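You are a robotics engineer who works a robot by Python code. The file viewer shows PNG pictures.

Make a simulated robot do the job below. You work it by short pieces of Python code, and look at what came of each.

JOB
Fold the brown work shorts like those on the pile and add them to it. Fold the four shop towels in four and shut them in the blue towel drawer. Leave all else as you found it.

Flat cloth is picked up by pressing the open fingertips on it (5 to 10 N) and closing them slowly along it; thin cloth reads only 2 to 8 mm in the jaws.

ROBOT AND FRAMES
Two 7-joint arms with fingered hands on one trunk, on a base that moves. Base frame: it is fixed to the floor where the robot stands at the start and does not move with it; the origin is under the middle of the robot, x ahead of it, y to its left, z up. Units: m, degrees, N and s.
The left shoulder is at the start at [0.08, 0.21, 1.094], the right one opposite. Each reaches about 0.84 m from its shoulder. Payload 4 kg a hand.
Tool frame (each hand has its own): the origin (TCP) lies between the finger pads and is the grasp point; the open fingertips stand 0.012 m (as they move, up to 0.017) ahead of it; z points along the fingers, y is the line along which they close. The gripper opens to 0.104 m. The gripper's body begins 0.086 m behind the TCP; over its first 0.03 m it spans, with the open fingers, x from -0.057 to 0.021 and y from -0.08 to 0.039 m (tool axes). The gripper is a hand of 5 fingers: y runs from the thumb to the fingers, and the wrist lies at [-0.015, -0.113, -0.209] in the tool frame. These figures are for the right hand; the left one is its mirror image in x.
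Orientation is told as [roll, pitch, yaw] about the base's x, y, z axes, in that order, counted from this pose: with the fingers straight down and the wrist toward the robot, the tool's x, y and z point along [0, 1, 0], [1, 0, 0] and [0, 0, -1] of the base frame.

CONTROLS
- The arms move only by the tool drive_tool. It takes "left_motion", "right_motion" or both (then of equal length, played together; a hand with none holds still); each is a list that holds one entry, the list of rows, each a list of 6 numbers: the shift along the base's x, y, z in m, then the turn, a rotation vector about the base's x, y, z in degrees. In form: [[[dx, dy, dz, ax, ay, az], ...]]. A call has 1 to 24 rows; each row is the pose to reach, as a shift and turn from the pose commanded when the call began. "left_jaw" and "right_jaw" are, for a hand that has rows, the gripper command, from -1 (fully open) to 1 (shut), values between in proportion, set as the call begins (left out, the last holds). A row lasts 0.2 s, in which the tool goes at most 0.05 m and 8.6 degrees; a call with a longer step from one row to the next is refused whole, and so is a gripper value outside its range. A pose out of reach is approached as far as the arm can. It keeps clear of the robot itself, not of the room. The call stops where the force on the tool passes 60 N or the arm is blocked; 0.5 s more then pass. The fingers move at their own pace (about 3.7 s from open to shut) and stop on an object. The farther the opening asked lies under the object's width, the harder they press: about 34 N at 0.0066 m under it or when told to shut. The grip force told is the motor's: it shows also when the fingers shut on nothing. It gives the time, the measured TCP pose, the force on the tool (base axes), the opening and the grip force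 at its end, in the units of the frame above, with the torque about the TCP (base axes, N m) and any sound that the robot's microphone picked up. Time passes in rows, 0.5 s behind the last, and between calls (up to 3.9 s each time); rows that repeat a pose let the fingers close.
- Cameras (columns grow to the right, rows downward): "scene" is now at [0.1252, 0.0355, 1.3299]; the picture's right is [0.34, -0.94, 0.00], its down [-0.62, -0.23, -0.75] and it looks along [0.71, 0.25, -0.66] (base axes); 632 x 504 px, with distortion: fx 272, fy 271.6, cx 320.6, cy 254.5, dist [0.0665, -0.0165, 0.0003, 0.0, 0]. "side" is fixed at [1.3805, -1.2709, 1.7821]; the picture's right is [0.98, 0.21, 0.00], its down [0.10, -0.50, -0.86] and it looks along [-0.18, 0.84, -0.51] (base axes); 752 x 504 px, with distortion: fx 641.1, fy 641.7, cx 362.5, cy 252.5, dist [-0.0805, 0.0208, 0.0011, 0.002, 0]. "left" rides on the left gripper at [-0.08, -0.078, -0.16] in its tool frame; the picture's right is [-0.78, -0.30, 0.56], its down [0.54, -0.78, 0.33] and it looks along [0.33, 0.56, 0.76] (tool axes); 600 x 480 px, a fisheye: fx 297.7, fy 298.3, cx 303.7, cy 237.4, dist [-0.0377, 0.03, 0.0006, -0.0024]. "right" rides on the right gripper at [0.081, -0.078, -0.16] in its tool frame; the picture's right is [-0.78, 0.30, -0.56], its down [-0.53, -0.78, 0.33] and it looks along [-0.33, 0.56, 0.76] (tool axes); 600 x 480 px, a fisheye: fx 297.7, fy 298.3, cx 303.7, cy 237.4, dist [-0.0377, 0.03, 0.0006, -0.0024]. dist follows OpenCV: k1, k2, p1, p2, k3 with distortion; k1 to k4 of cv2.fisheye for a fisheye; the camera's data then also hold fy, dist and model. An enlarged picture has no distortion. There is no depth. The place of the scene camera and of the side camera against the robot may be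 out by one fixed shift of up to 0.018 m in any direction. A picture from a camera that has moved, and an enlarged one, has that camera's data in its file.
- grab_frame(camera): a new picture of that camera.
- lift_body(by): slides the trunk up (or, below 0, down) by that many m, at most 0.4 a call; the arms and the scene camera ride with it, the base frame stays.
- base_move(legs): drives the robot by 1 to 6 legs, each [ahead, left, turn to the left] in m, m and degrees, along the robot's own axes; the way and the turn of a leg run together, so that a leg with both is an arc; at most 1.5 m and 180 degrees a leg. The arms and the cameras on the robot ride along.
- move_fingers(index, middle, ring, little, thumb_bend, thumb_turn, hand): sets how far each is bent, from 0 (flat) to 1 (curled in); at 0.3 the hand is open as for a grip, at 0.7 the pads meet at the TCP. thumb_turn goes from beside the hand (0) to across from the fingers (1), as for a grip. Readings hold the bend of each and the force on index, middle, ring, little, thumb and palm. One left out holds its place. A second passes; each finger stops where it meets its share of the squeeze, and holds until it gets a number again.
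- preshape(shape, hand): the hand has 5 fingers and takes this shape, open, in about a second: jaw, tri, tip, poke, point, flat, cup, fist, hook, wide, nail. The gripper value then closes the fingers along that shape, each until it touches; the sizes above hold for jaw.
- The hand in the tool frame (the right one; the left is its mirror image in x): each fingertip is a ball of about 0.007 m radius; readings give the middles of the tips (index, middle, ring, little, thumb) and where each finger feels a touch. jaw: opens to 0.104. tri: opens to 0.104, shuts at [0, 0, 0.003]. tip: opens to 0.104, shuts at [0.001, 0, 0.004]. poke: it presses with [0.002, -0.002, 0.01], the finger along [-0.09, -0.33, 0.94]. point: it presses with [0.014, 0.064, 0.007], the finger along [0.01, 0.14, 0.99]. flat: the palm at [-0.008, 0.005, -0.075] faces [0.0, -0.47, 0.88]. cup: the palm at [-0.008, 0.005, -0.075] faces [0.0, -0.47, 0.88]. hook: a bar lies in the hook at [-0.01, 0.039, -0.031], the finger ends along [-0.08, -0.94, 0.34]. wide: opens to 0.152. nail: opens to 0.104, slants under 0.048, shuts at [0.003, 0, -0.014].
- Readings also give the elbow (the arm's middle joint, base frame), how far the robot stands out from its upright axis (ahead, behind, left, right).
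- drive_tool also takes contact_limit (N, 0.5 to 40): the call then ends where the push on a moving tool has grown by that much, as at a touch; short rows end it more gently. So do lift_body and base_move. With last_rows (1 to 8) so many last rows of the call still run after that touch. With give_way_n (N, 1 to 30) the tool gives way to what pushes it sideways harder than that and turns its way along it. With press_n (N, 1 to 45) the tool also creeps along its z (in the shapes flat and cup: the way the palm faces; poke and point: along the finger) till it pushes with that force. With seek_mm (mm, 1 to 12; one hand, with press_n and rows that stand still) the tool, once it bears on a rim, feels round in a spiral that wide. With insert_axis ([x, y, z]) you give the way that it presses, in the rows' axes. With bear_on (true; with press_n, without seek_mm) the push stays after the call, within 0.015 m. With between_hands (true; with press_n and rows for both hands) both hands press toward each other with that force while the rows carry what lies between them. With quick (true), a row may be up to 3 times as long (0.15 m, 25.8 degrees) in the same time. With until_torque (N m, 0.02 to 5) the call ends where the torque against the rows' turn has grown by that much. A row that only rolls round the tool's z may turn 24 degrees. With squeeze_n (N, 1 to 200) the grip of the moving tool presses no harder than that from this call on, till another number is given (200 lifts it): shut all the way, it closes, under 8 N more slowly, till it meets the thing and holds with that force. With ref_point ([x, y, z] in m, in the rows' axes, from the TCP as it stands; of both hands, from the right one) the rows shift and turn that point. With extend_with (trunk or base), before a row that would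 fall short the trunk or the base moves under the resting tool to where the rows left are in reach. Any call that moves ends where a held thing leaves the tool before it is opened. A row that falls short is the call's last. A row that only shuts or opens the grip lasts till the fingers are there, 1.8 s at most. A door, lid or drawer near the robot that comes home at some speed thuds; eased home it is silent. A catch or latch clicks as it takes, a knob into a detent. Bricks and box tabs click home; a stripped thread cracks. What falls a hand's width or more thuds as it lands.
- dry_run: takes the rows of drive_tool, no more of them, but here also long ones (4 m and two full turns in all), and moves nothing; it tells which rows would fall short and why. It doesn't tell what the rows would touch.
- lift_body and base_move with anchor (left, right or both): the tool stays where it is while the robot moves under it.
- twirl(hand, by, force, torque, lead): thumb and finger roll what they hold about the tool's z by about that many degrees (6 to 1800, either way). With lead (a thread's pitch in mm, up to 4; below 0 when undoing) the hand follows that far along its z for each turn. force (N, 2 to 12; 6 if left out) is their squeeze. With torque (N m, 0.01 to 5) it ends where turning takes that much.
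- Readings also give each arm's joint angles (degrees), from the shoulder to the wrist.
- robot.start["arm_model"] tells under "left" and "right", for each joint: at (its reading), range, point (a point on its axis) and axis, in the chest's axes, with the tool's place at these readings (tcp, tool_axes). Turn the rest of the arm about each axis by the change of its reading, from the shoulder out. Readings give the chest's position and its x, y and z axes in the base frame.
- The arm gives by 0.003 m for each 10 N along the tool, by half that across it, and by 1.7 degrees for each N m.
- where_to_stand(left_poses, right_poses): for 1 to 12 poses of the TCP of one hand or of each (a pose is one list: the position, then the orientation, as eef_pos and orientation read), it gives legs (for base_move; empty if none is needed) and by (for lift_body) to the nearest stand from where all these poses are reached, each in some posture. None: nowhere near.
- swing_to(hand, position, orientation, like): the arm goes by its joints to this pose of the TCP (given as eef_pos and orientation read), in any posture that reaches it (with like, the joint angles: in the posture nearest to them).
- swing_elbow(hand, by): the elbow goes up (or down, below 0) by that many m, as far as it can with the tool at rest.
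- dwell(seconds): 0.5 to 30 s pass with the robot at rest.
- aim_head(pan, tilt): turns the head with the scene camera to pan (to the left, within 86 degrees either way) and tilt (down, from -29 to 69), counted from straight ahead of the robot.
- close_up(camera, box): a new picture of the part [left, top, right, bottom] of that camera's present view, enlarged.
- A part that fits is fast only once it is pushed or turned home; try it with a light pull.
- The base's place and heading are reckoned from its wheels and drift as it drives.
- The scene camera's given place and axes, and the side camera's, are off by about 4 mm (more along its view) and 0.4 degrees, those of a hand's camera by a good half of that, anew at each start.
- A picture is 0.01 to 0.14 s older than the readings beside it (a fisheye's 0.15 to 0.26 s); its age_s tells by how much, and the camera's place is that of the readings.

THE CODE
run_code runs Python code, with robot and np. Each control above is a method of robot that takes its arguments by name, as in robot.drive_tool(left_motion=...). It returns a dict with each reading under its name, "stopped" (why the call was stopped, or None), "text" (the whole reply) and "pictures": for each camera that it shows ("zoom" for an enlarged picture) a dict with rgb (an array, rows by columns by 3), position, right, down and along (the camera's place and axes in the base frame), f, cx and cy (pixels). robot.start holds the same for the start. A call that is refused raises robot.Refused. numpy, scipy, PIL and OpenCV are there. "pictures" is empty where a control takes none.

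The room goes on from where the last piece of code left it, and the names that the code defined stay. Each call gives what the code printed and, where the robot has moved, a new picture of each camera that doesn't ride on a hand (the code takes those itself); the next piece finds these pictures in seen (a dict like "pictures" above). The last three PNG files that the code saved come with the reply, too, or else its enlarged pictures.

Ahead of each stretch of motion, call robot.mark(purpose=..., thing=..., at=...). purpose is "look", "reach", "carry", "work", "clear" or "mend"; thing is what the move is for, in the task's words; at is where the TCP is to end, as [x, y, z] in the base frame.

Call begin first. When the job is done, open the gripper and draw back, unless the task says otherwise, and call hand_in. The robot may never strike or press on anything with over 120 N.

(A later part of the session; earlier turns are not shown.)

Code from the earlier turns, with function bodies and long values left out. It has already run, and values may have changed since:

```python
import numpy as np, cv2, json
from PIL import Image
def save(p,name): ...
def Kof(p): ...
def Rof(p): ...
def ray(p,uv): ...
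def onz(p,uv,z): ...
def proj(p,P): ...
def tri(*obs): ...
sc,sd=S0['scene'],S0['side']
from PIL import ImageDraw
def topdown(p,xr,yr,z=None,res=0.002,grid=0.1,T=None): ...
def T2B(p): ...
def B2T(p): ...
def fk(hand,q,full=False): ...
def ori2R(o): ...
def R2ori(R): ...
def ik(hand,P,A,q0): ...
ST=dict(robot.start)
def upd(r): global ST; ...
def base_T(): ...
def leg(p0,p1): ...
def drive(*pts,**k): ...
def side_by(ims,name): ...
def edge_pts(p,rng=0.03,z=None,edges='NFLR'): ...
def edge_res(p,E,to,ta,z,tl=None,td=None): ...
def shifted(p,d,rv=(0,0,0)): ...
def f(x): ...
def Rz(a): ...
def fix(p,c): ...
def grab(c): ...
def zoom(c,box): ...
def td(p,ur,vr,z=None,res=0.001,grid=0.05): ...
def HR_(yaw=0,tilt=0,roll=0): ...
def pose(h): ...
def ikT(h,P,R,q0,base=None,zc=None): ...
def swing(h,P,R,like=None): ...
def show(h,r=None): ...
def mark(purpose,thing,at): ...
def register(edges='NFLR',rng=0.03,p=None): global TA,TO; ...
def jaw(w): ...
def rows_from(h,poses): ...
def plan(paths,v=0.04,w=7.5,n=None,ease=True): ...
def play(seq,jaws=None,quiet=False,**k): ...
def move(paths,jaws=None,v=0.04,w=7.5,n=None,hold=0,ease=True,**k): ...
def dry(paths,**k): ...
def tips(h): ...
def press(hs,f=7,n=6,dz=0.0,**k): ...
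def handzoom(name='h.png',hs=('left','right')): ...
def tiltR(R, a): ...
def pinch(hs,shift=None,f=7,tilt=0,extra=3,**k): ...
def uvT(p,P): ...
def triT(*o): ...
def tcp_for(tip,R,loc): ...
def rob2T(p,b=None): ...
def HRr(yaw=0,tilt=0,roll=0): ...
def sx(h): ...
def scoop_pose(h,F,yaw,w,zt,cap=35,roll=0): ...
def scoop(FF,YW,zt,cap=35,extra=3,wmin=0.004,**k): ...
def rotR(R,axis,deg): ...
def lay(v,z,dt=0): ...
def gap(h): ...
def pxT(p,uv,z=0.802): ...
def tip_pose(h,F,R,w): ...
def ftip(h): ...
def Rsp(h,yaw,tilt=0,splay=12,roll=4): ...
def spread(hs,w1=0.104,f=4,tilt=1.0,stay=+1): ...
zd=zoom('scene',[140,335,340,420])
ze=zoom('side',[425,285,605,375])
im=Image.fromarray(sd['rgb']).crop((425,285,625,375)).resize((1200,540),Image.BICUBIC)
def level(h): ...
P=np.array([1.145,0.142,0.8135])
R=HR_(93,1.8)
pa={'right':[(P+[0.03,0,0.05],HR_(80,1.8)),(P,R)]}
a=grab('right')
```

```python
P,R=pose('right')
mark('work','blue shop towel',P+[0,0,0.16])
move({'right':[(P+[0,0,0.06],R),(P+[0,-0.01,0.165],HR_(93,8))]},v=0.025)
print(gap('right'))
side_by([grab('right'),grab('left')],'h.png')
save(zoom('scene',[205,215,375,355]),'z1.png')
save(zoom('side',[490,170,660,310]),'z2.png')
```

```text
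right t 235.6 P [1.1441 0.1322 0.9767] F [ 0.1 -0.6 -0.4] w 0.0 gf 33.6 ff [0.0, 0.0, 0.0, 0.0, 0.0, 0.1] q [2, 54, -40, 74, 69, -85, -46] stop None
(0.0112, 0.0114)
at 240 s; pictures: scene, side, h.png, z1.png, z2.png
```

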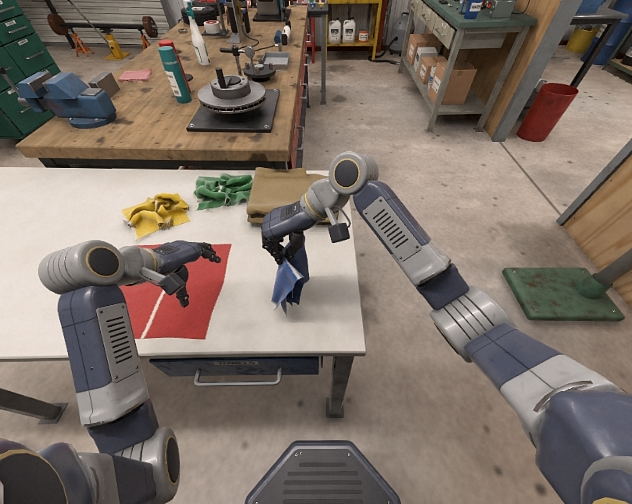

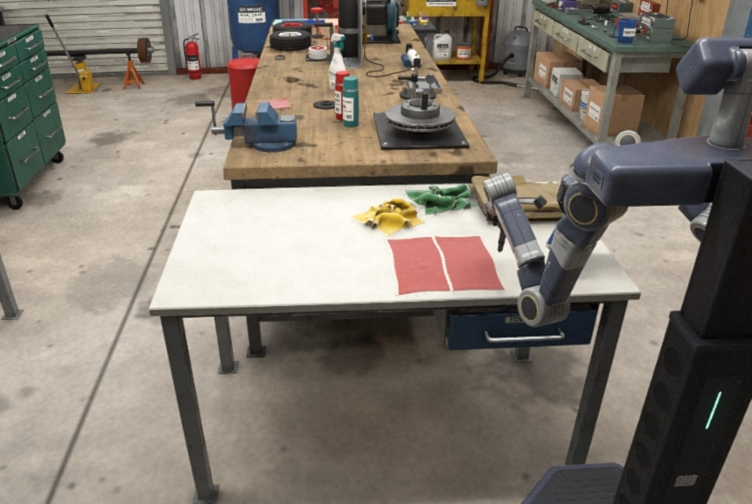

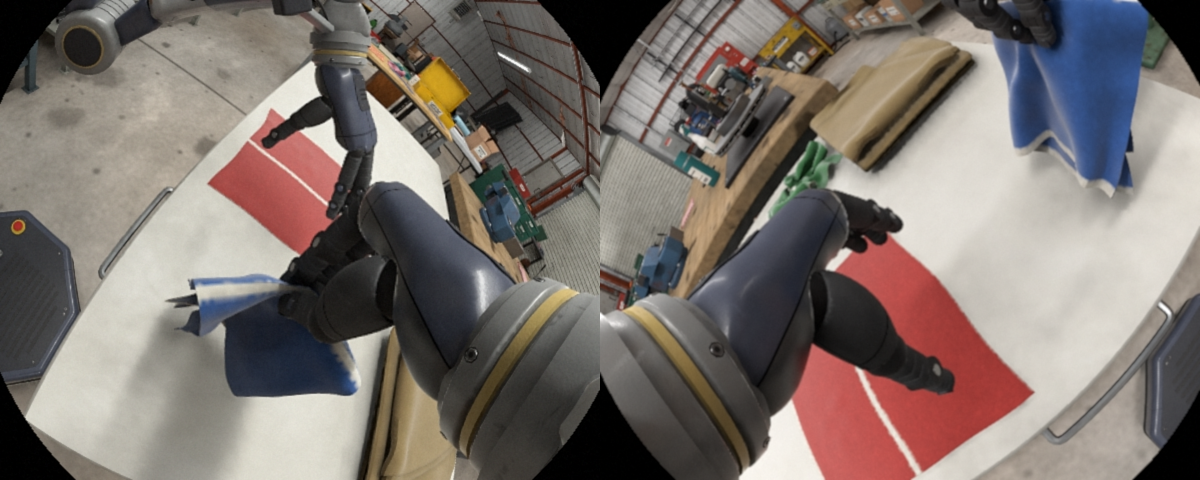

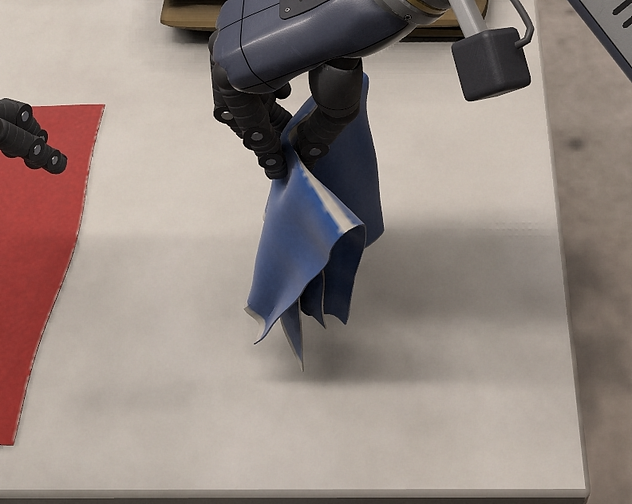

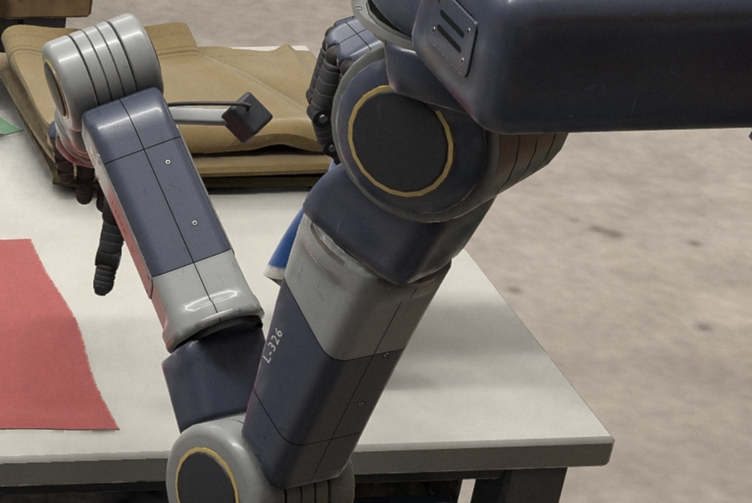

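```python
mark('reach','blue towel drawer',(1.02,-0.03,0.68))
drive((1.10,-0.47,90))
register()
Rh=HR_(0,32);bar=np.array([1.025,-0.033,0.680])
pre=bar-Rh[:,2]*0.07
PLc,RLc=pose('left');PRc,RRc=pose('right')
pa={'left':[((0.90,-0.09,0.87),HR_(-8,20)),(pre+[-0.02,-0.02,0.03],HR_(0,30)),(pre,Rh)],
    'right':[(PRc+[0.07,-0.01,0.005],None),(PRc+[0.15,-0.02,0.01],HR_(80,8)),(PRc+[0.17,-0.02,0.01],None)]}
d=dry({'left':pa['left']+[(bar,Rh),(bar+[0,-0.3,0],Rh)],'right':pa['right']+[pa['right'][-1]]*2})
if 'every row is in reach' in d['text']:
    move(pa,{'left':0.036},v=0.035)
    pl=grab('left');zd=zoom('scene',[190,290,390,420]);save(zd,'z1.png')
    im=Image.fromarray(pl['rgb']);dd=ImageDraw.Draw(im)
    for u in np.arange(0.92,1.12,0.02):
        c=uvT(pl,(u,-0.033,0.68));dd.ellipse([c[0]-2,c[1]-2,c[0]+2,c[1]+2],fill=(255,0,0))
    im2=Image.fromarray(zd['rgb']);dd=ImageDraw.Draw(im2)
    for u in np.arange(0.92,1.12,0.02):
        c=uvT(zd,(u,-0.033,0.68));dd.ellipse([c[0]-2,c[1]-2,c[0]+2,c[1]+2],fill=(255,0,0))
    side_by([im,im2],'h.png')
```

```text
base [[-0.118, 0.133, 0.07]] [ 1.0985 -0.4661 90.3303] None
reg [-0.0029 -0.0023] 0.03304723864880929 {'N': 16, 'F': 38, 'L': 12, 'R': 15} 0.0010790706115182541
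reg [0. 0.] 0.0012493369367029394 {'N': 14, 'F': 36, 'L': 13, 'R': 14} 0.0010416300854100558
left hand would fall short: row 18, 19 (row 18: the arm would meet the robot's body; short by 0.031 m and 0.0 degrees; no clear posture reaches the last pose from here; it does with the base -0.071 m ahead and 0.071 to the left; it does with the tool turned by [13.0, -6.0, -6.0] degrees about the base axes; with extend_with the robot looks for a place from which the rows are in reach)
left fingertips at the last pose, as now bent (base frame): [[1.621, -0.043, 0.709], [1.605, -0.047, 0.708], [1.59, -0.054, 0.711], [1.578, -0.071, 0.726], [1.645, -0.142, 0.647]]
right fingertips at the last pose, as now bent (base frame): [[1.686, 0.261, 0.983], [1.685, 0.278, 0.983], [1.685, 0.294, 0.987], [1.683, 0.309, 0.999], [1.698, 0.268, 0.982]]
at 244 s; pictures: scene, side
```

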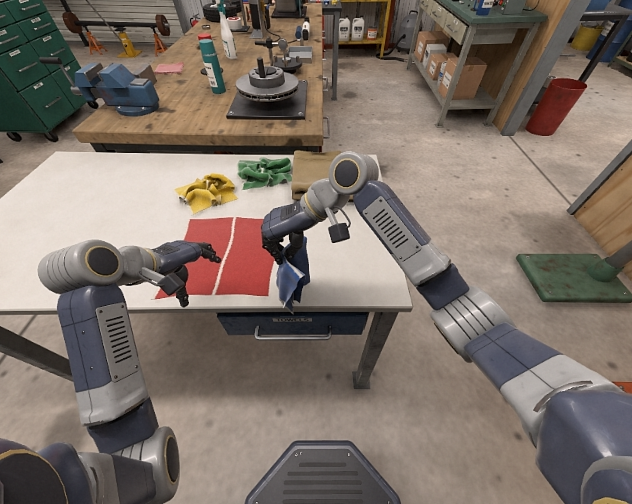

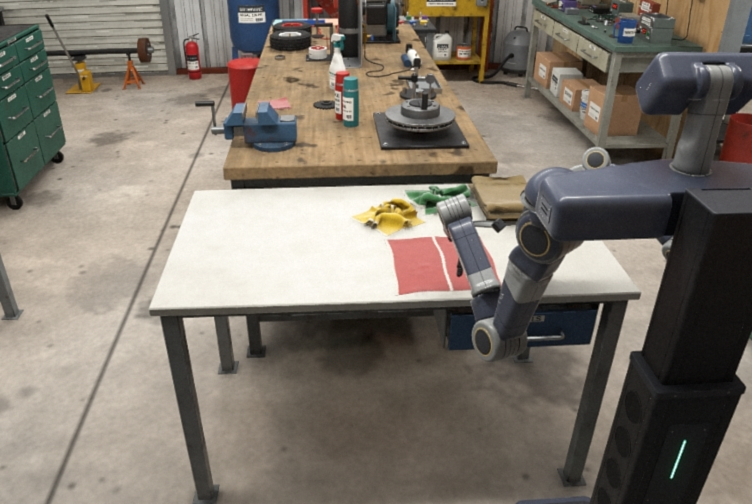

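```python
bar=np.array([0.972,-0.033,0.680]);Rh=HR_(-4,32)
pre=bar-Rh[:,2]*0.07
pa={'left':[((0.88,-0.09,0.87),HR_(-10,20)),(pre+[-0.015,-0.02,0.03],HR_(-4,30)),(pre,Rh)],
    'right':[(PRc+[0.07,-0.01,0.005],None),(PRc+[0.15,-0.02,0.01],HR_(80,8)),(PRc+[0.17,-0.02,0.01],None)]}
d=dry({'left':pa['left']+[(bar,Rh),(bar+[0,-0.3,0],Rh)],'right':pa['right']+[pa['right'][-1]]*2})
def overlay(p,pts,col=(255,0,0)):
    im=Image.fromarray(p['rgb']);dd=ImageDraw.Draw(im)
    for q in pts:
        c=uvT(p,q);dd.ellipse([c[0]-2,c[1]-2,c[0]+2,c[1]+2],fill=col)
    return im
if 'every row is in reach' in d['text']:
    move(pa,{'left':0.036},v=0.035)
    pl=grab('left');zd=zoom('scene',[190,290,390,420])
    B=[(u,-0.033,0.68) for u in np.arange(0.92,1.12,0.02)]
    side_by([overlay(pl,B),overlay(zd,B)],'h.png')
```

```text
every row is in reach
left fingertips at the last pose, as now bent (base frame): [[1.574, -0.058, 0.709], [1.557, -0.061, 0.708], [1.542, -0.067, 0.711], [1.529, -0.083, 0.726], [1.591, -0.158, 0.647]]
right fingertips at the last pose, as now bent (base frame): [[1.686, 0.261, 0.983], [1.685, 0.278, 0.983], [1.685, 0.294, 0.987], [1.683, 0.309, 0.999], [1.698, 0.268, 0.982]]
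left t 249.7 P [ 0.9707 -0.0699  0.7396] F [-1.4 -0.3  0.4] w 0.0354 gf 0.1 ff [0.0, 0.1, 0.1, 0.1, 0.1, 0.0] q [6, -30, -12, 95, 44, 5, -50] stop None
right t 249.7 P [ 1.1854 -0.004   0.9863] F [-1.   0.1 -0.8] w 0.0 gf 34.1 ff [0.0, 0.0, 0.1, 0.1, 0.0, 0.0] q [27, 42, -35, 95, 68, -99, -44] stop None
at 250 s; pictures: scene, side, h.png
```

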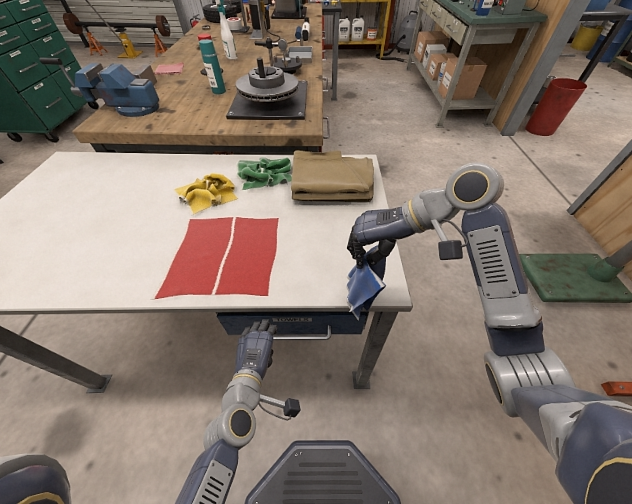

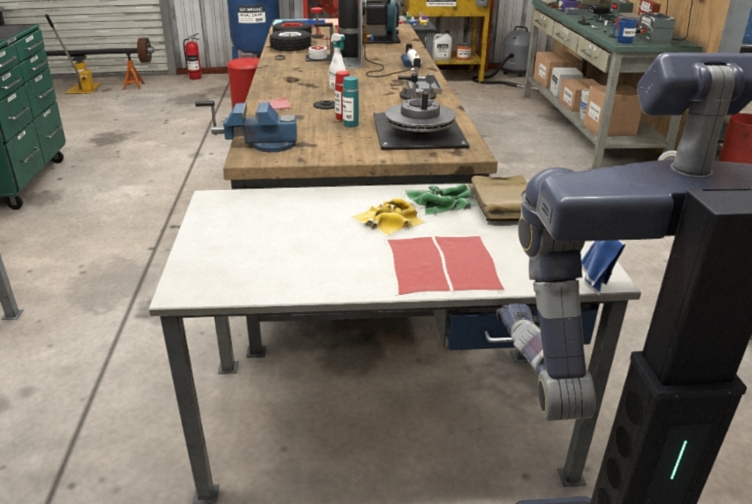

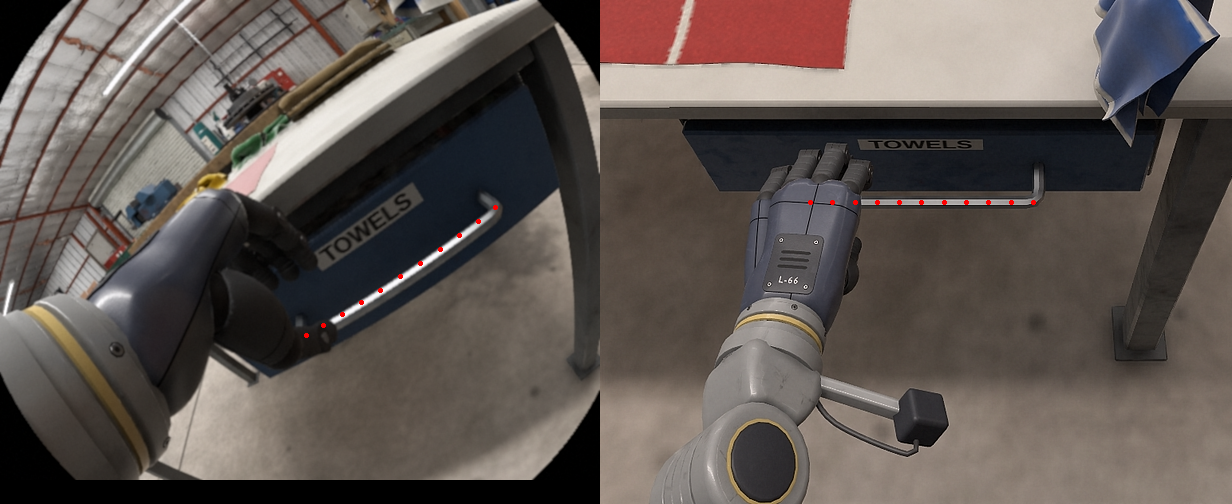

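```python
G=bar+Rh[:,2]*0.004-Rh[:,1]*0.003
mark('reach','blue towel drawer',G)
r=move({'left':[(G,Rh)]},v=0.02)
if not r['stopped'] and np.linalg.norm(ST['left_contact_force'])<8:
    mark('work','blue towel drawer',G+[0,-0.28,0])
    P,R=pose('left')
    r=play({'left':[(P+Rh[:,1]*0.001*min(i,3),R) for i in range(6)]},{'left':0})
    print(tips('left'))
    P,R=pose('left')
    r=move({'left':[(P+[0,-0.20,0],R)]},v=0.02,give_way_n=10)
    print(r['text'][:300])
    save(zoom('scene',[170,290,410,480]),'z1.png')
```

```text
left t 251.8 P [ 0.9725 -0.0352  0.6758] F [ 0.6 -2.1  1.8] w 0.0348 gf 0.1 ff [0.0, 3.2, 0.1, 0.0, 0.1, 0.1] q [-9, -18, -5, 76, 41, 15, -38] stop None
left t 254.8 P [ 0.9713 -0.0319  0.6733] F [-1.1 -1.3 -4.9] w 0.0018 gf 34.0 ff [14.1, 8.4, 4.3, 9.6, 34.9, 0.0] q [-9, -17, -5, 75, 41, 14, -39] stop None
[[ 0.9781 -0.0253  0.6747]
 [ 0.9634 -0.0257  0.6732]
 [ 0.9454 -0.0246  0.6772]
 [ 0.9281 -0.0302  0.6873]
 [ 0.973  -0.037   0.668 ]]
left t 257.6 P [ 0.9712 -0.2262  0.6735] F [  0.6  10.8 -10.8] w 0.001 gf 33.7 ff [16.2, 11.4, 3.9, 7.2, 32.6, 0.1] q [-15, -44, -12, 81, 34, 39, -30] stop None
t: 257.6
left_eef_pos: [1.5473, -0.0073, 0.6735]
left_orientation: [1.1, -32.4, 101.4]
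left_contact_force: [-2.5, 10.5, -10.8]
left_torque: [-0.33, 0.23, -0.38]
left_gripper_width: 0.001
left_gripper_force: 33.7
left_shape: jaw
left_bend: [0.7, 0.7, 0.7, 0.71, 0.69, 1.0]
left_finger forces: [16.2, 1
at 258 s; pictures: scene, side, z1.png
```

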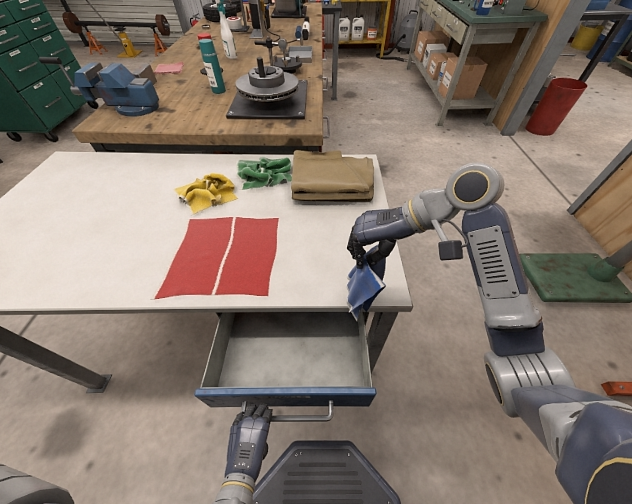

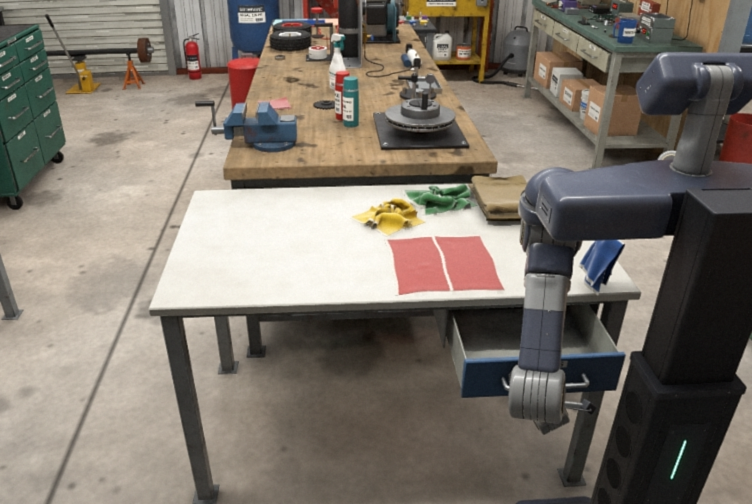

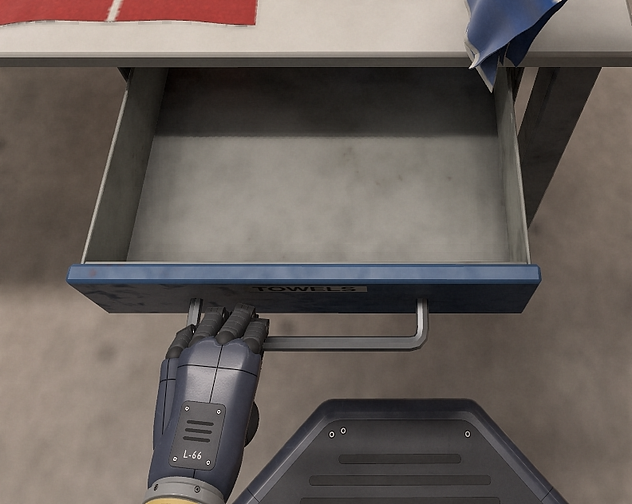

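```python
P,R=pose('left')
r=move({'left':[(P+[0,-0.095,0.002],R)]},v=0.01,contact_limit=12)
print(r['text'][:200])
zd=zoom('scene',[160,290,420,500]);save(zd,'z1.png')
ze=zoom('side',[425,285,655,440]);save(ze,'z2.png')
```

```text
left t 261.8 P [ 0.971  -0.3206  0.6738] F [  0.3   9.7 -14.5] w 0.001 gf 34.0 ff [16.2, 12.1, 4.0, 6.3, 33.6, 0.1] q [-15, -53, -17, 76, 31, 53, -27] stop None
t: 261.8
left_eef_pos: [1.5744, -0.0977, 0.6738]
left_orientation: [0.9, -32.3, 101.5]
left_contact_force: [-2.5, 9.4, -14.5]
left_torque: [-0.26, 0.12, -0.52]
left_gripper_width: 0.001
left_gripper_f
at 262 s; pictures: scene, side, z1.png, z2.png
```

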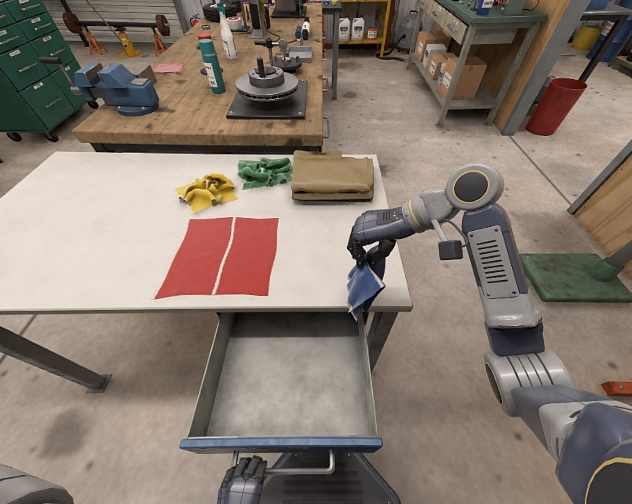

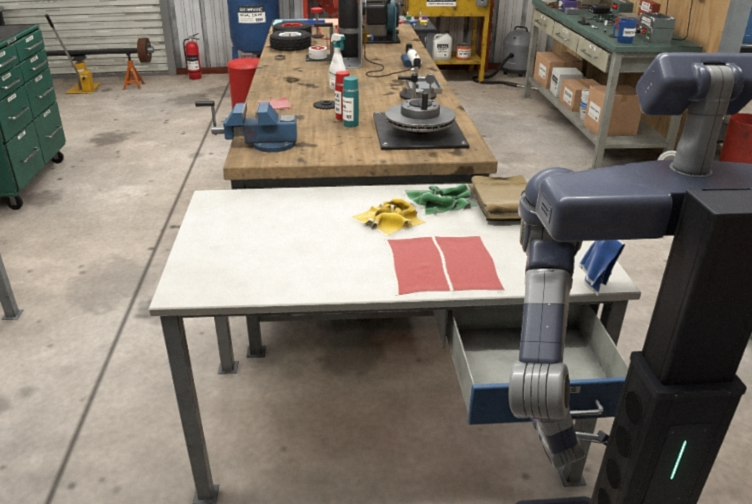

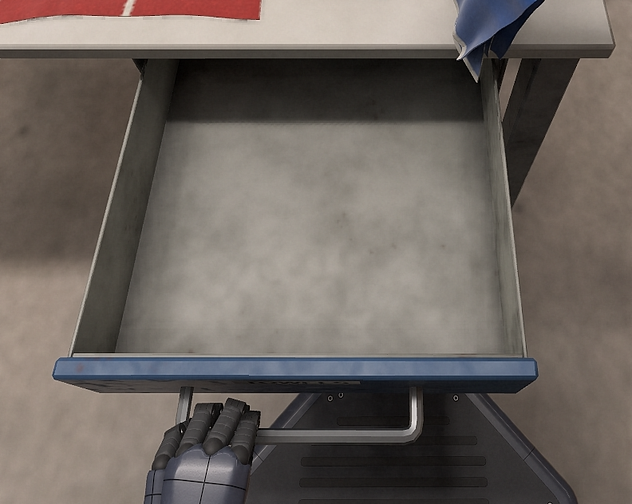

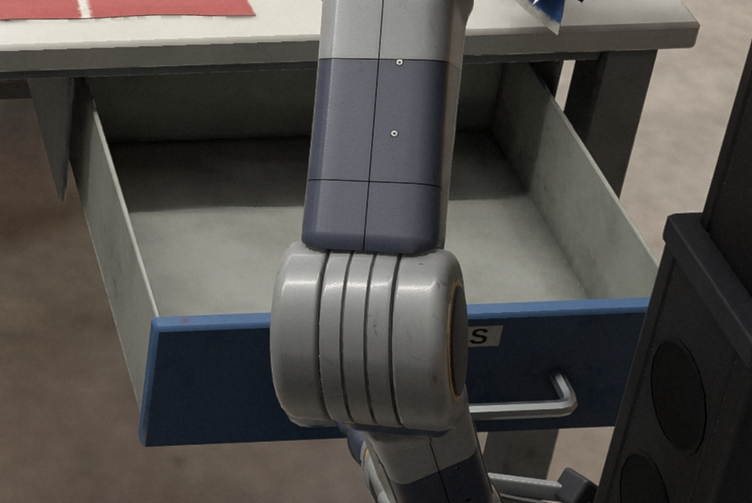

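```python
print('rim L',pxT(zd,(77,345),0.735),pxT(zd,(143,65),0.735),'rim R',pxT(zd,(525,345),0.735),pxT(zd,(495,95),0.735))
for z in (0.625,0.635,0.645,0.655): print(z,'floor L',pxT(zd,(118,345),z),pxT(zd,(166,122),z),'R',pxT(zd,(503,345),z),pxT(zd,(484,122),z),'back',pxT(ze,(110,143),z),pxT(ze,(492,130),z))
print('front inner',pxT(zd,(300,354),0.735))
P,R=pose('left');HANDLE_GRIP=(P.copy(),R.copy())
mark('clear','blue towel drawer',(0.72,-0.12,0.92))
seq=plan({'left':[(P+[0,-0.002,0]-R[:,2]*0.05,R),(P+[-0.06,-0.01,0.13],HR_(-12,22)),((0.78,-0.22,0.89),HR_(-15,12)),((0.70,-0.08,0.92),HR_(-10,5))]},v=0.04)
seq['left']=[(P+[0,-0.0008*i,-0.001*min(i,2)],R) for i in range(6)]+seq['left']
r=robot.dry_run(left_motion=[rows_from('left',seq['left'][:24])]);print(r['text'][:300],len(seq['left']))
if 'every row is in reach' in r['text']: play(seq,{'left':0.04})
```

```text
rim L [ 0.8252 -0.2588  0.735 ] [0.8196 0.013  0.735 ] rim R [ 1.2205 -0.2584  0.735 ] [ 1.2174 -0.0237  0.735 ]
0.625 floor L [ 0.8232 -0.2449  0.625 ] [ 0.8219 -0.0084  0.625 ] R [ 1.2166 -0.2445  0.625 ] [ 1.2182 -0.0085  0.625 ] back [0.8567 0.09   0.625 ] [1.2171 0.0884 0.625 ]
0.635 floor L [ 0.8267 -0.2461  0.635 ] [ 0.8254 -0.0126  0.635 ] R [ 1.2152 -0.2457  0.635 ] [ 1.2168 -0.0127  0.635 ] back [0.8535 0.0771 0.635 ] [1.2107 0.0756 0.635 ]
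0.645 floor L [ 0.8302 -0.2474  0.645 ] [ 0.8289 -0.0168  0.645 ] R [ 1.2137 -0.247   0.645 ] [ 1.2153 -0.0169  0.645 ] back [0.8502 0.0643 0.645 ] [1.2044 0.0627 0.645 ]
0.655 floor L [ 0.8337 -0.2487  0.655 ] [ 0.8324 -0.021   0.655 ] R [ 1.2123 -0.2483  0.655 ] [ 1.2139 -0.021   0.655 ] back [0.847  0.0514 0.655 ] [1.198  0.0499 0.655 ]
front inner [ 1.0228 -0.2653  0.735 ]
left hand would fall short: row 12, 13, 14, 15, 16, 17, 18, 19, 20, 21 (row 12: joint 1, 2 at its end (1 is at the shoulder); short by 0.005 m and 0.0 degrees; another posture of the arm reaches the last pose; with extend_with the robot looks for a place from which the rows are in reach)
left finger 21
at 262 s; pictures: scene, side
```

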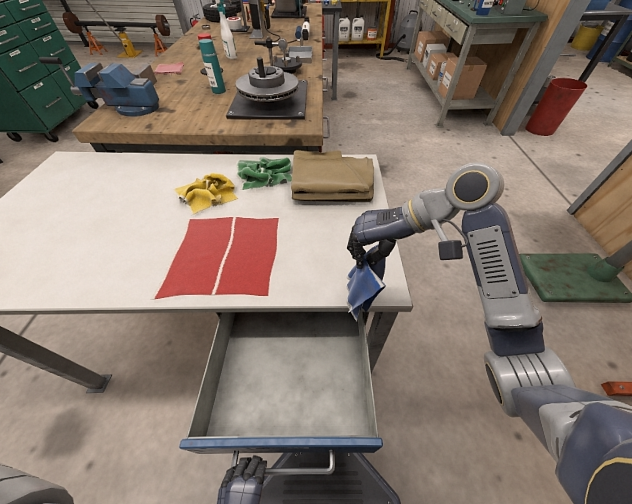

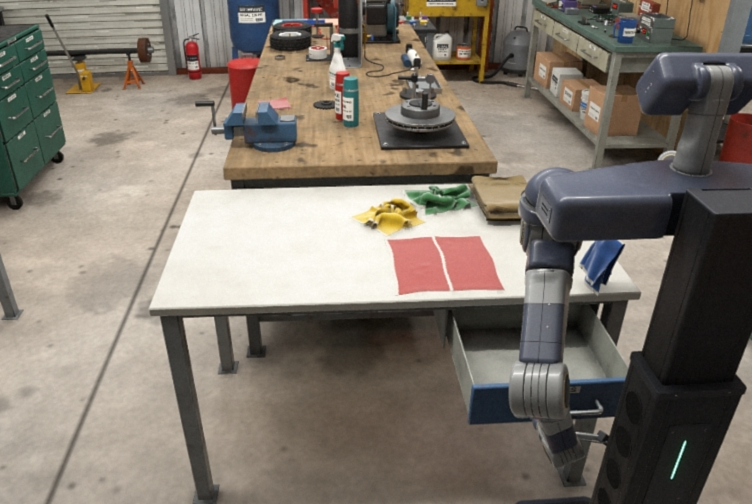

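```python
seq=plan({'left':[(P+[0,-0.002,0]-R[:,2]*0.04,R),((0.968,-0.335,0.772),HR_(-4,18)),((0.955,-0.27,0.79),HR_(-4,12)),((0.90,-0.13,0.83),HR_(-6,8)),((0.72,-0.04,0.92),HR_(-10,5))]},v=0.042)
seq['left']=[(P+[0,-0.0008*i,-0.001*min(i,2)],R) for i in range(6)]+seq['left']
r=robot.dry_run(left_motion=[rows_from('left',seq['left'][:24])]);print(r['text'][:300],len(seq['left']))
if 'every row is in reach' in r['text']: play(seq,{'left':0.04})
```

```text
left hand would fall short: row 15, 16, 17, 18, 19, 20, 21 (row 15: joint 2, 5 at its end (1 is at the shoulder); short by 0.012 m and 1.0 degrees; another posture of the arm reaches the last pose; with extend_with the robot looks for a place from which the rows are in reach)
left fingertips at the  21
at 262 s; pictures: scene, side
```

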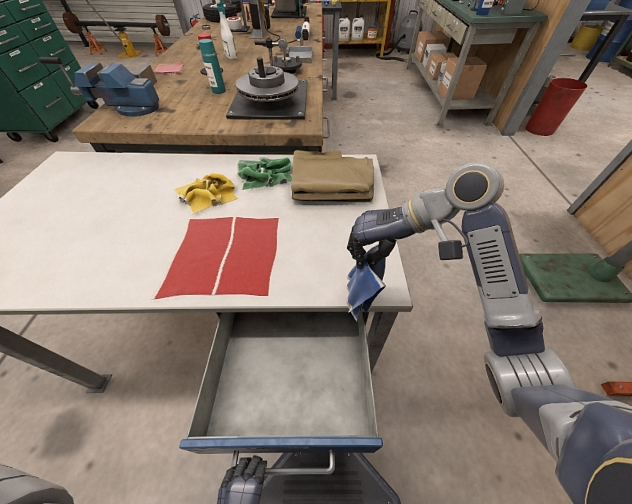

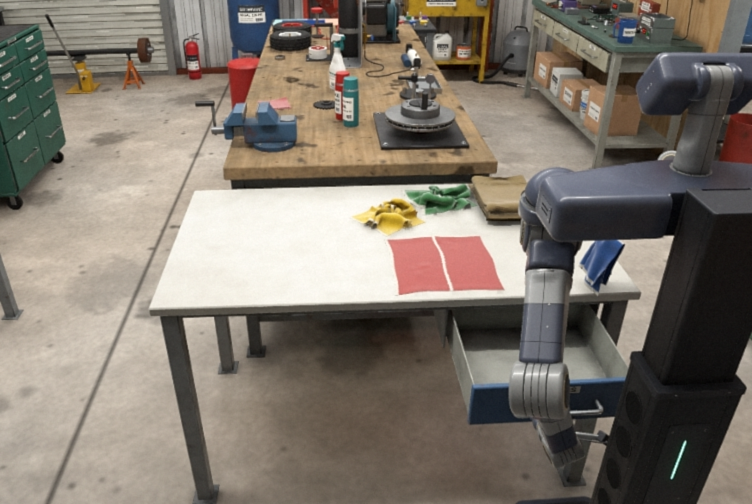

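```python
def fkT(h,q,base=None,zc=None):
    b=base_T() if base is None else np.array(base,float);zc=ST['chest position'][2] if zc is None else zc
    M=Rz(np.radians(b[2]));p,a,pts=fk(h,q,True);o=np.array([b[0],b[1],zc])
    return M@p+o,M@a,[M@x+o for x in pts]
q0=np.array(ST['left_joint angles'])
P1,R1=np.array((0.965,-0.335,0.80)),HR_(-4,25)
q1=ikT('left',P1,R1,q0)[0];print(q1)
P2,R2=np.array((0.72,-0.04,0.92)),HR_(-10,5)
q2=ikT('left',P2,R2,[35,10,-25,110,15,-85,-15])[0];print(q2)
for a in np.linspace(0,1,9):
    p,A,pts=fkT('left',q1+(q2-q1)*a);print(round(a,2),p,A[:,2],pts[3])
seq=plan({'left':[(P+[0,-0.002,0]-R[:,2]*0.04,R),(P1,R1)]},v=0.035)
seq['left']=[(P+[0,-0.0008*i,-0.001*min(i,2)],R) for i in range(6)]+seq['left']
r=robot.dry_run(left_motion=[rows_from('left',seq['left'][:24])]);print(r['text'][:300],len(seq['left']))
```

```text
[-47. -64. -31. 111.  74.  65. -62.]
[ 53.  19. -12. 108.  35. -95. -38.]
0.0 [ 0.9687 -0.3351  0.8017] [ 0.0441  0.4218 -0.9056] [ 0.6841 -0.5709  1.098 ]
0.12 [ 1.0637 -0.2698  0.8148] [ 0.2772  0.4696 -0.8383] [ 0.7432 -0.5912  1.0502]
0.25 [ 1.1208 -0.1927  0.8435] [ 0.424   0.5146 -0.7452] [ 0.8036 -0.588   1.0076]
0.38 [ 1.137  -0.1155  0.8723] [ 0.4884  0.5379 -0.6871] [ 0.8561 -0.5627  0.9718]
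0.5 [ 1.1127 -0.0464  0.8913] [ 0.4784  0.5376 -0.6944] [ 0.8928 -0.5203  0.9438]
0.62 [1.0496 0.0067 0.8991] [ 0.3985  0.5099 -0.7624] [ 0.9084 -0.4682  0.9246]
0.75 [0.9526 0.0331 0.9009] [ 0.2627  0.4368 -0.8603] [ 0.9009 -0.4157  0.9147]
0.88 [0.8351 0.0203 0.9054] [ 0.11    0.2964 -0.9487] [ 0.8719 -0.3717  0.9146]
1.0 [ 0.7193 -0.0383  0.9206] [ 0.004   0.0878 -0.9961] [ 0.8266 -0.3441  0.9242]
every row is in reach
left fingertips at the last pose, as now bent (base frame): [[1.577, -0.109, 0.805], [1.566, -0.114, 0.803], [1.547, -0.118, 0.808], [1.533, -0.128, 0.818], [1.577, -0.124, 0.8]] 12
at 262 s; pictures: scene, side
```

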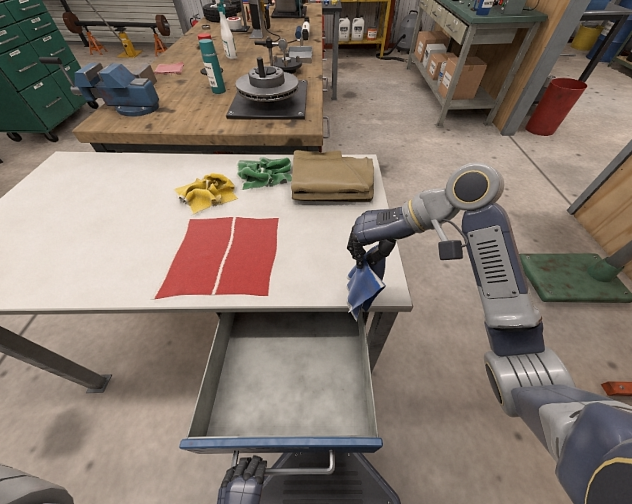

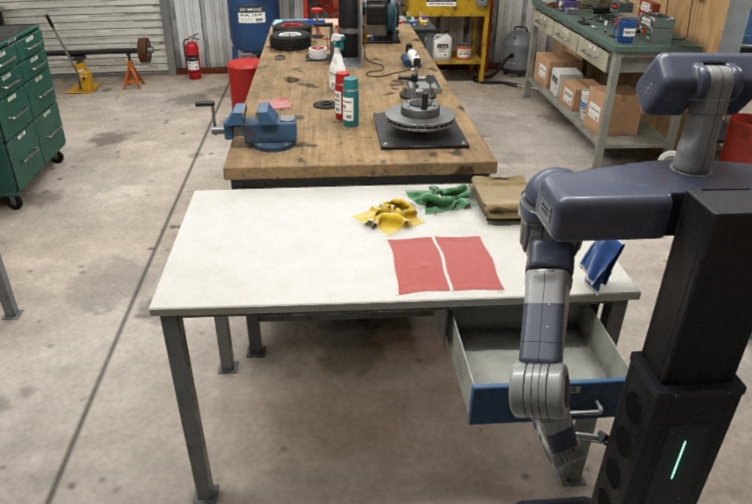

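```python
cands={}
for nm,(u1,yaw,t1) in {'a':(0.965,-4,32),'b':(0.93,-4,32),'c':(0.90,0,32),'d':(0.96,-15,32),'e':(0.99,-20,32),'f':(0.88,-4,40)}.items():
    wp=[(P+[0,-0.002,0]-R[:,2]*0.04,R),((0.965,-0.335,0.778),HR_(-4,30)),(((0.965+u1)/2,-0.27,0.79),HR_((yaw-4)/2,t1)),((u1,-0.10,0.82),HR_(yaw,t1-4)),((u1-0.06,-0.03,0.88),HR_(yaw,14)),((0.72,0.0,0.92),HR_(-10,0))]
    seq=plan({'left':wp},v=0.045);cands[nm]=seq
    r=robot.dry_run(left_motion=[rows_from('left',seq['left'][:24])]);print(nm,len(seq['left']),r['text'].split('\n')[0][:150])
    q=q0.copy();out=[]
    for Pp,Rr in seq['left']:
        o=ikT('left',Pp,Rr,q);q=o[0];out.append(q[4:].astype(int).tolist())
    print(out[::2],q)
```

```text
a 16 left hand would fall short: row 11, 12, 13, 14, 15, 16 (row 11: joint 1, 5 at its end (1 is at the shoulder); short by 0.041 m and 5.0 degrees; anothe
[[30, 54, -27], [60, 61, -51], [68, 47, -60], [95, 30, -86], [145, 40, -125], [162, 53, -94], [162, 39, -103], [162, 24, -107]] [ -79.  -64.   53.  106.  162.   21. -108.]
b 16 left hand would fall short: row 11, 12, 13, 14, 15, 16 (row 11: joint 2, 5 at its end (1 is at the shoulder); short by 0.017 m and 2.0 degrees; anothe
[[30, 54, -27], [58, 60, -49], [66, 49, -54], [87, 30, -73], [131, 34, -105], [162, 48, -96], [162, 37, -103], [162, 24, -107]] [ -79.  -64.   53.  106.  162.   21. -108.]
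c 15 left hand would fall short: row 11, 12, 13, 14, 15 (row 11: joint 2, 5 at its end (1 is at the shoulder); short by 0.028 m and 4.0 degrees; another po
[[30, 54, -27], [59, 61, -50], [69, 51, -53], [90, 34, -72], [134, 37, -101], [162, 46, -97], [162, 32, -105], [162, 21, -108]] [ -79.  -64.   53.  106.  162.   21. -108.]
d 16 left hand would fall short: row 11, 12, 13, 14, 15, 16 (row 11: joint 2, 5 at its end (1 is at the shoulder); short by 0.044 m and 6.0 degrees; anothe
[[30, 54, -27], [60, 61, -51], [67, 44, -56], [94, 24, -79], [146, 35, -106], [162, 39, -102], [162, 32, -106], [162, 23, -108]] [ -79.  -64.   53.  106.  162.   21. -108.]
e 17 left hand would fall short: row 11, 12, 13, 14, 15, 16, 17 (row 11: joint 1, 2, 5 at its end (1 is at the shoulder); short by 0.035 m and 4.0 degrees;
[[30, 54, -27], [59, 61, -50], [65, 43, -56], [90, 20, -81], [144, 32, -111], [162, 39, -101], [162, 35, -105], [162, 27, -107], [162, 21, -108]] [ -79.  -64.   53.  106.  162.   21. -108.]
f 15 left hand would fall short: row 11, 12, 13, 14, 15 (row 11: joint 2, 5 at its end (1 is at the shoulder); short by 0.009 m and 2.0 degrees; another po
[[30, 54, -27], [60, 61, -51], [60, 61, -43], [72, 43, -48], [102, 27, -71], [162, 35, -102], [162, 29, -106], [162, 21, -108]] [ -79.  -64.   53.  106.  162.   21. -108.]
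at 262 s; pictures: scene, side
```

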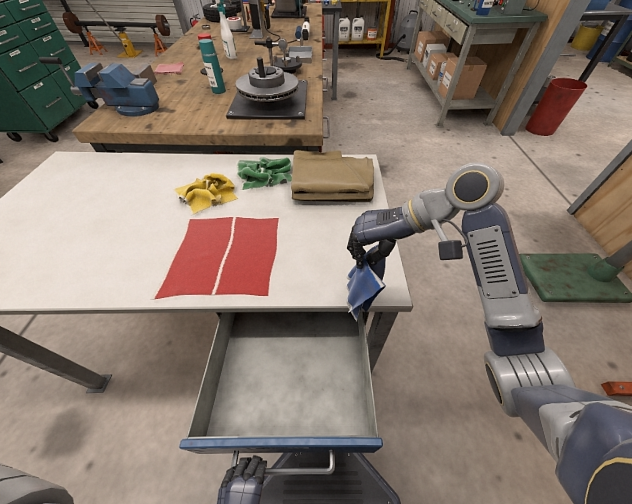

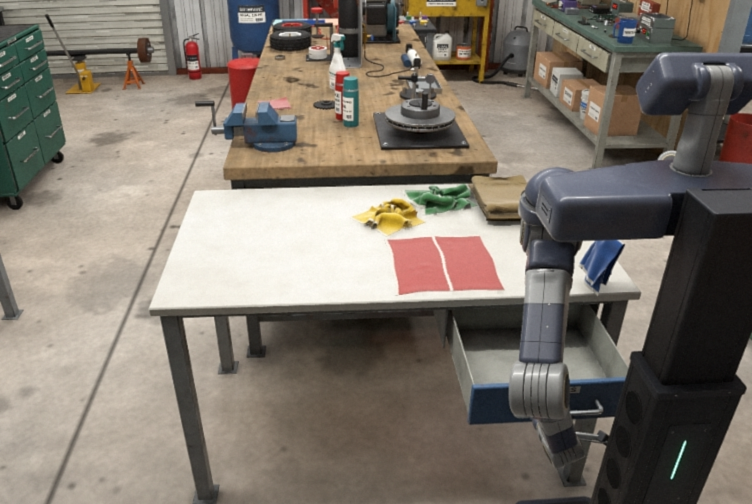

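```python
wp=[(P+[0,-0.002,0]-R[:,2]*0.04,R),((0.96,-0.335,0.778),HR_(-4,31)),((0.91,-0.28,0.80),HR_(-4,36)),((0.84,-0.19,0.84),HR_(-4,40))]
seq=plan({'left':wp},v=0.042)
seq['left']=[(P+[0,-0.0008*i,-0.001*min(i,2)],R) for i in range(6)]+seq['left']
r=robot.dry_run(left_motion=[rows_from('left',seq['left'])]);print(r['text'][:100])
if 'every row is in reach' in r['text']:
    mark('clear','blue towel drawer',(0.72,-0.04,0.92))
    play(seq,{'left':0.04})
    q1=np.array(ST['left_joint angles'])
    P2,R2=np.array((0.70,-0.02,0.92)),HR_(-10,8)
    q2=ikT('left',P2,R2,[35,10,-25,110,15,-85,-15])[0];print(q2)
    for a in np.linspace(0,1,9):
        p,A,pts=fkT('left',q1+(q2-q1)*a);print(round(a,2),p,A[:,2],pts[3])
```

```text
left hand would fall short: row 14, 15 (row 14: joint 1, 2 at its end (1 is at the shoulder); short
at 262 s; pictures: scene, side
```

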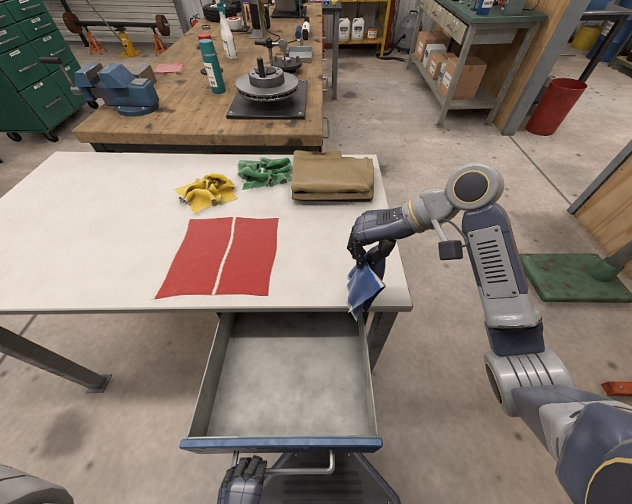

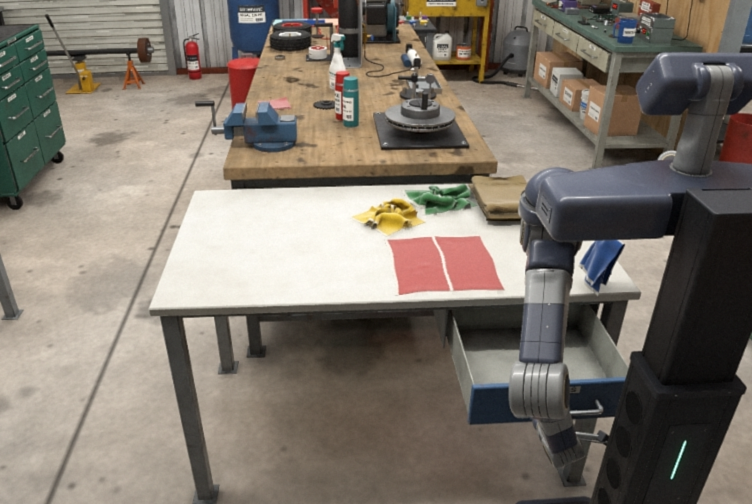

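```python
wp=[(P+[0,-0.002,0]-R[:,2]*0.04,R),((0.965,-0.335,0.778),HR_(-4,30)),((0.962,-0.27,0.79),HR_(-4,32)),((0.955,-0.13,0.815),HR_(-8,32))]
seq=plan({'left':wp},v=0.042)
seq['left']=[(P+[0,-0.0008*i,-0.001*min(i,2)],R) for i in range(6)]+seq['left']
r=robot.dry_run(left_motion=[rows_from('left',seq['left'])]);print(r['text'][:100])
if 'every row is in reach' in r['text']:
    mark('clear','blue towel drawer',(0.72,-0.04,0.92))
    play(seq,{'left':0.04})
    q1=np.array(ST['left_joint angles'])
    P2,R2=np.array((0.70,-0.02,0.92)),HR_(-10,8)
    q2=ikT('left',P2,R2,[35,10,-25,110,15,-85,-15])[0];print(q2)
    for a in np.linspace(0,1,9):
        p,A,pts=fkT('left',q1+(q2-q1)*a);print(round(a,2),p,A[:,2],pts[3])
```

```text
every row is in reach
left fingertips at the last pose, as now bent (base frame): [[1.509, 0.084, 0.
left t 267.4 P [ 0.9558 -0.1364  0.819 ] F [-0.3  0.2  0. ] w 0.0398 gf 0.0 ff [0.1, 0.0, 0.0, 0.1, 0.0, 0.0] q [-36, -48, 3, 116, 96, 24, -84] stop None
[ 54.  21. -11. 103.  38. -91. -40.]
0.0 [ 0.9537 -0.1354  0.8207] [ 0.0699  0.5275 -0.8467] [ 0.7565 -0.5802  1.0272]
0.12 [ 0.9957 -0.0934  0.8509] [ 0.2192  0.5981 -0.7709] [ 0.8085 -0.5749  0.9941]
0.25 [ 1.0167 -0.0517  0.8821] [ 0.3175  0.6393 -0.7003] [ 0.8539 -0.5533  0.966 ]
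0.38 [ 1.0161 -0.0137  0.9069] [ 0.3674  0.6487 -0.6665] [ 0.8875 -0.5187  0.9434]
0.5 [0.9929 0.018  0.921 ] [ 0.3688  0.6286 -0.6848] [ 0.9055 -0.4759  0.927 ]
0.62 [0.9463 0.0396 0.9245] [ 0.3204  0.5775 -0.7509] [ 0.9064 -0.4307  0.917 ]
0.75 [0.8772 0.045  0.9212] [ 0.2284  0.4858 -0.8437] [ 0.8902 -0.3893  0.9138]
0.88 [0.7911 0.0266 0.9173] [ 0.1157  0.3407 -0.933 ] [ 0.8593 -0.3573  0.9173]
1.0 [ 0.6992 -0.0214  0.9196] [ 0.0237  0.14   -0.9899] [ 0.8179 -0.3392  0.9276]
at 267 s; pictures: scene, side
```

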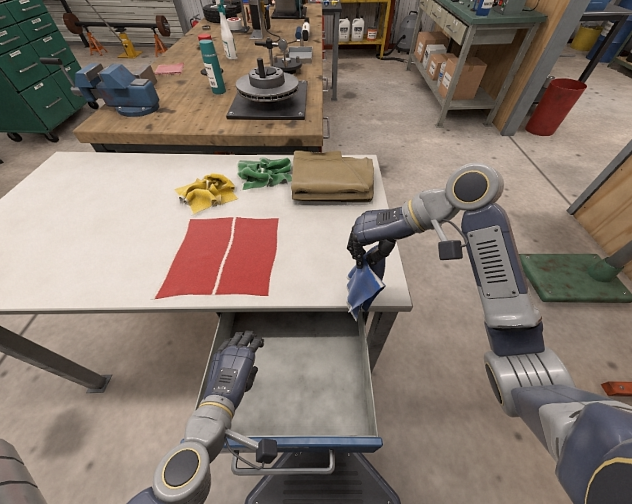

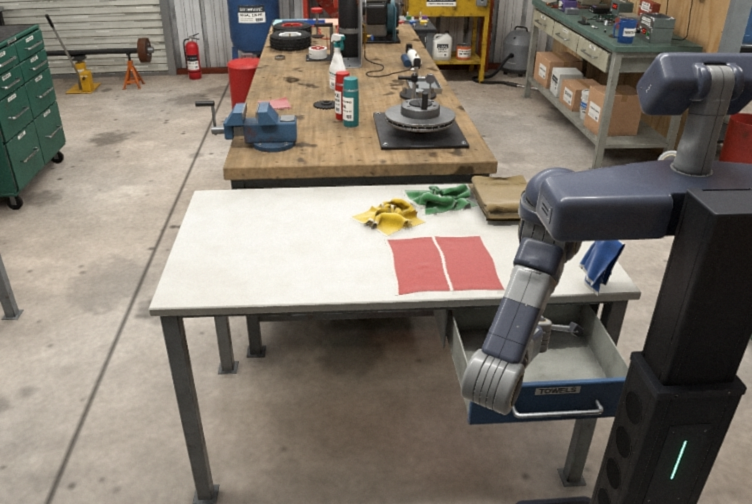

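```python
swing('left',(0.66,0.03,0.93),HR_(-10,8),[54,21,-11,103,38,-91,-40])
mark('carry','blue shop towel',(0.985,-0.135,0.65))
pa={'right':[((1.05,-0.11,0.96),HR_(88,12)),((0.90,-0.135,0.905),HR_(92,15)),((0.862,-0.135,0.85),HR_(92,18)),((0.858,-0.135,0.795),HR_(92,20))]}
d=dry({'right':pa['right']+[((0.985,-0.135,0.65),HR_(92,25))]})
if 'every row is in reach' in d['text']:
    move(pa,v=0.032,w=5)
    save(zoom('scene',[170,270,410,470]),'z1.png')
    save(zoom('side',[425,245,655,410]),'z2.png')
    side_by([grab('right')],'h.png')
```

```text
left t 271.8 P [0.6602 0.0306 0.9302] F [-0.3  1.4  0. ] w 0.0398 gf 0.0 ff [0.0, 0.1, 0.1, 0.0, 0.0, 0.1] q [56, 33, -16, 89, 42, -86, -39] stop None
every row is in reach
right fingertips at the last pose, as now bent (base frame): [[1.534, 0.076, 0.648], [1.529, 0.094, 0.647], [1.526, 0.11, 0.65], [1.525, 0.125, 0.662], [1.544, 0.086, 0.643]]
right t 276.0 P [ 0.8583 -0.1351  0.7953] F [-2.1 -2.4 -0.1] w 0.0 gf 34.2 ff [0.0, 0.0, 0.0, 0.0, 0.0, 0.1] q [-14, 27, -50, 70, 60, -44, -50] stop None
at 276 s; pictures: scene, side, z1.png, z2.png, h.png
```

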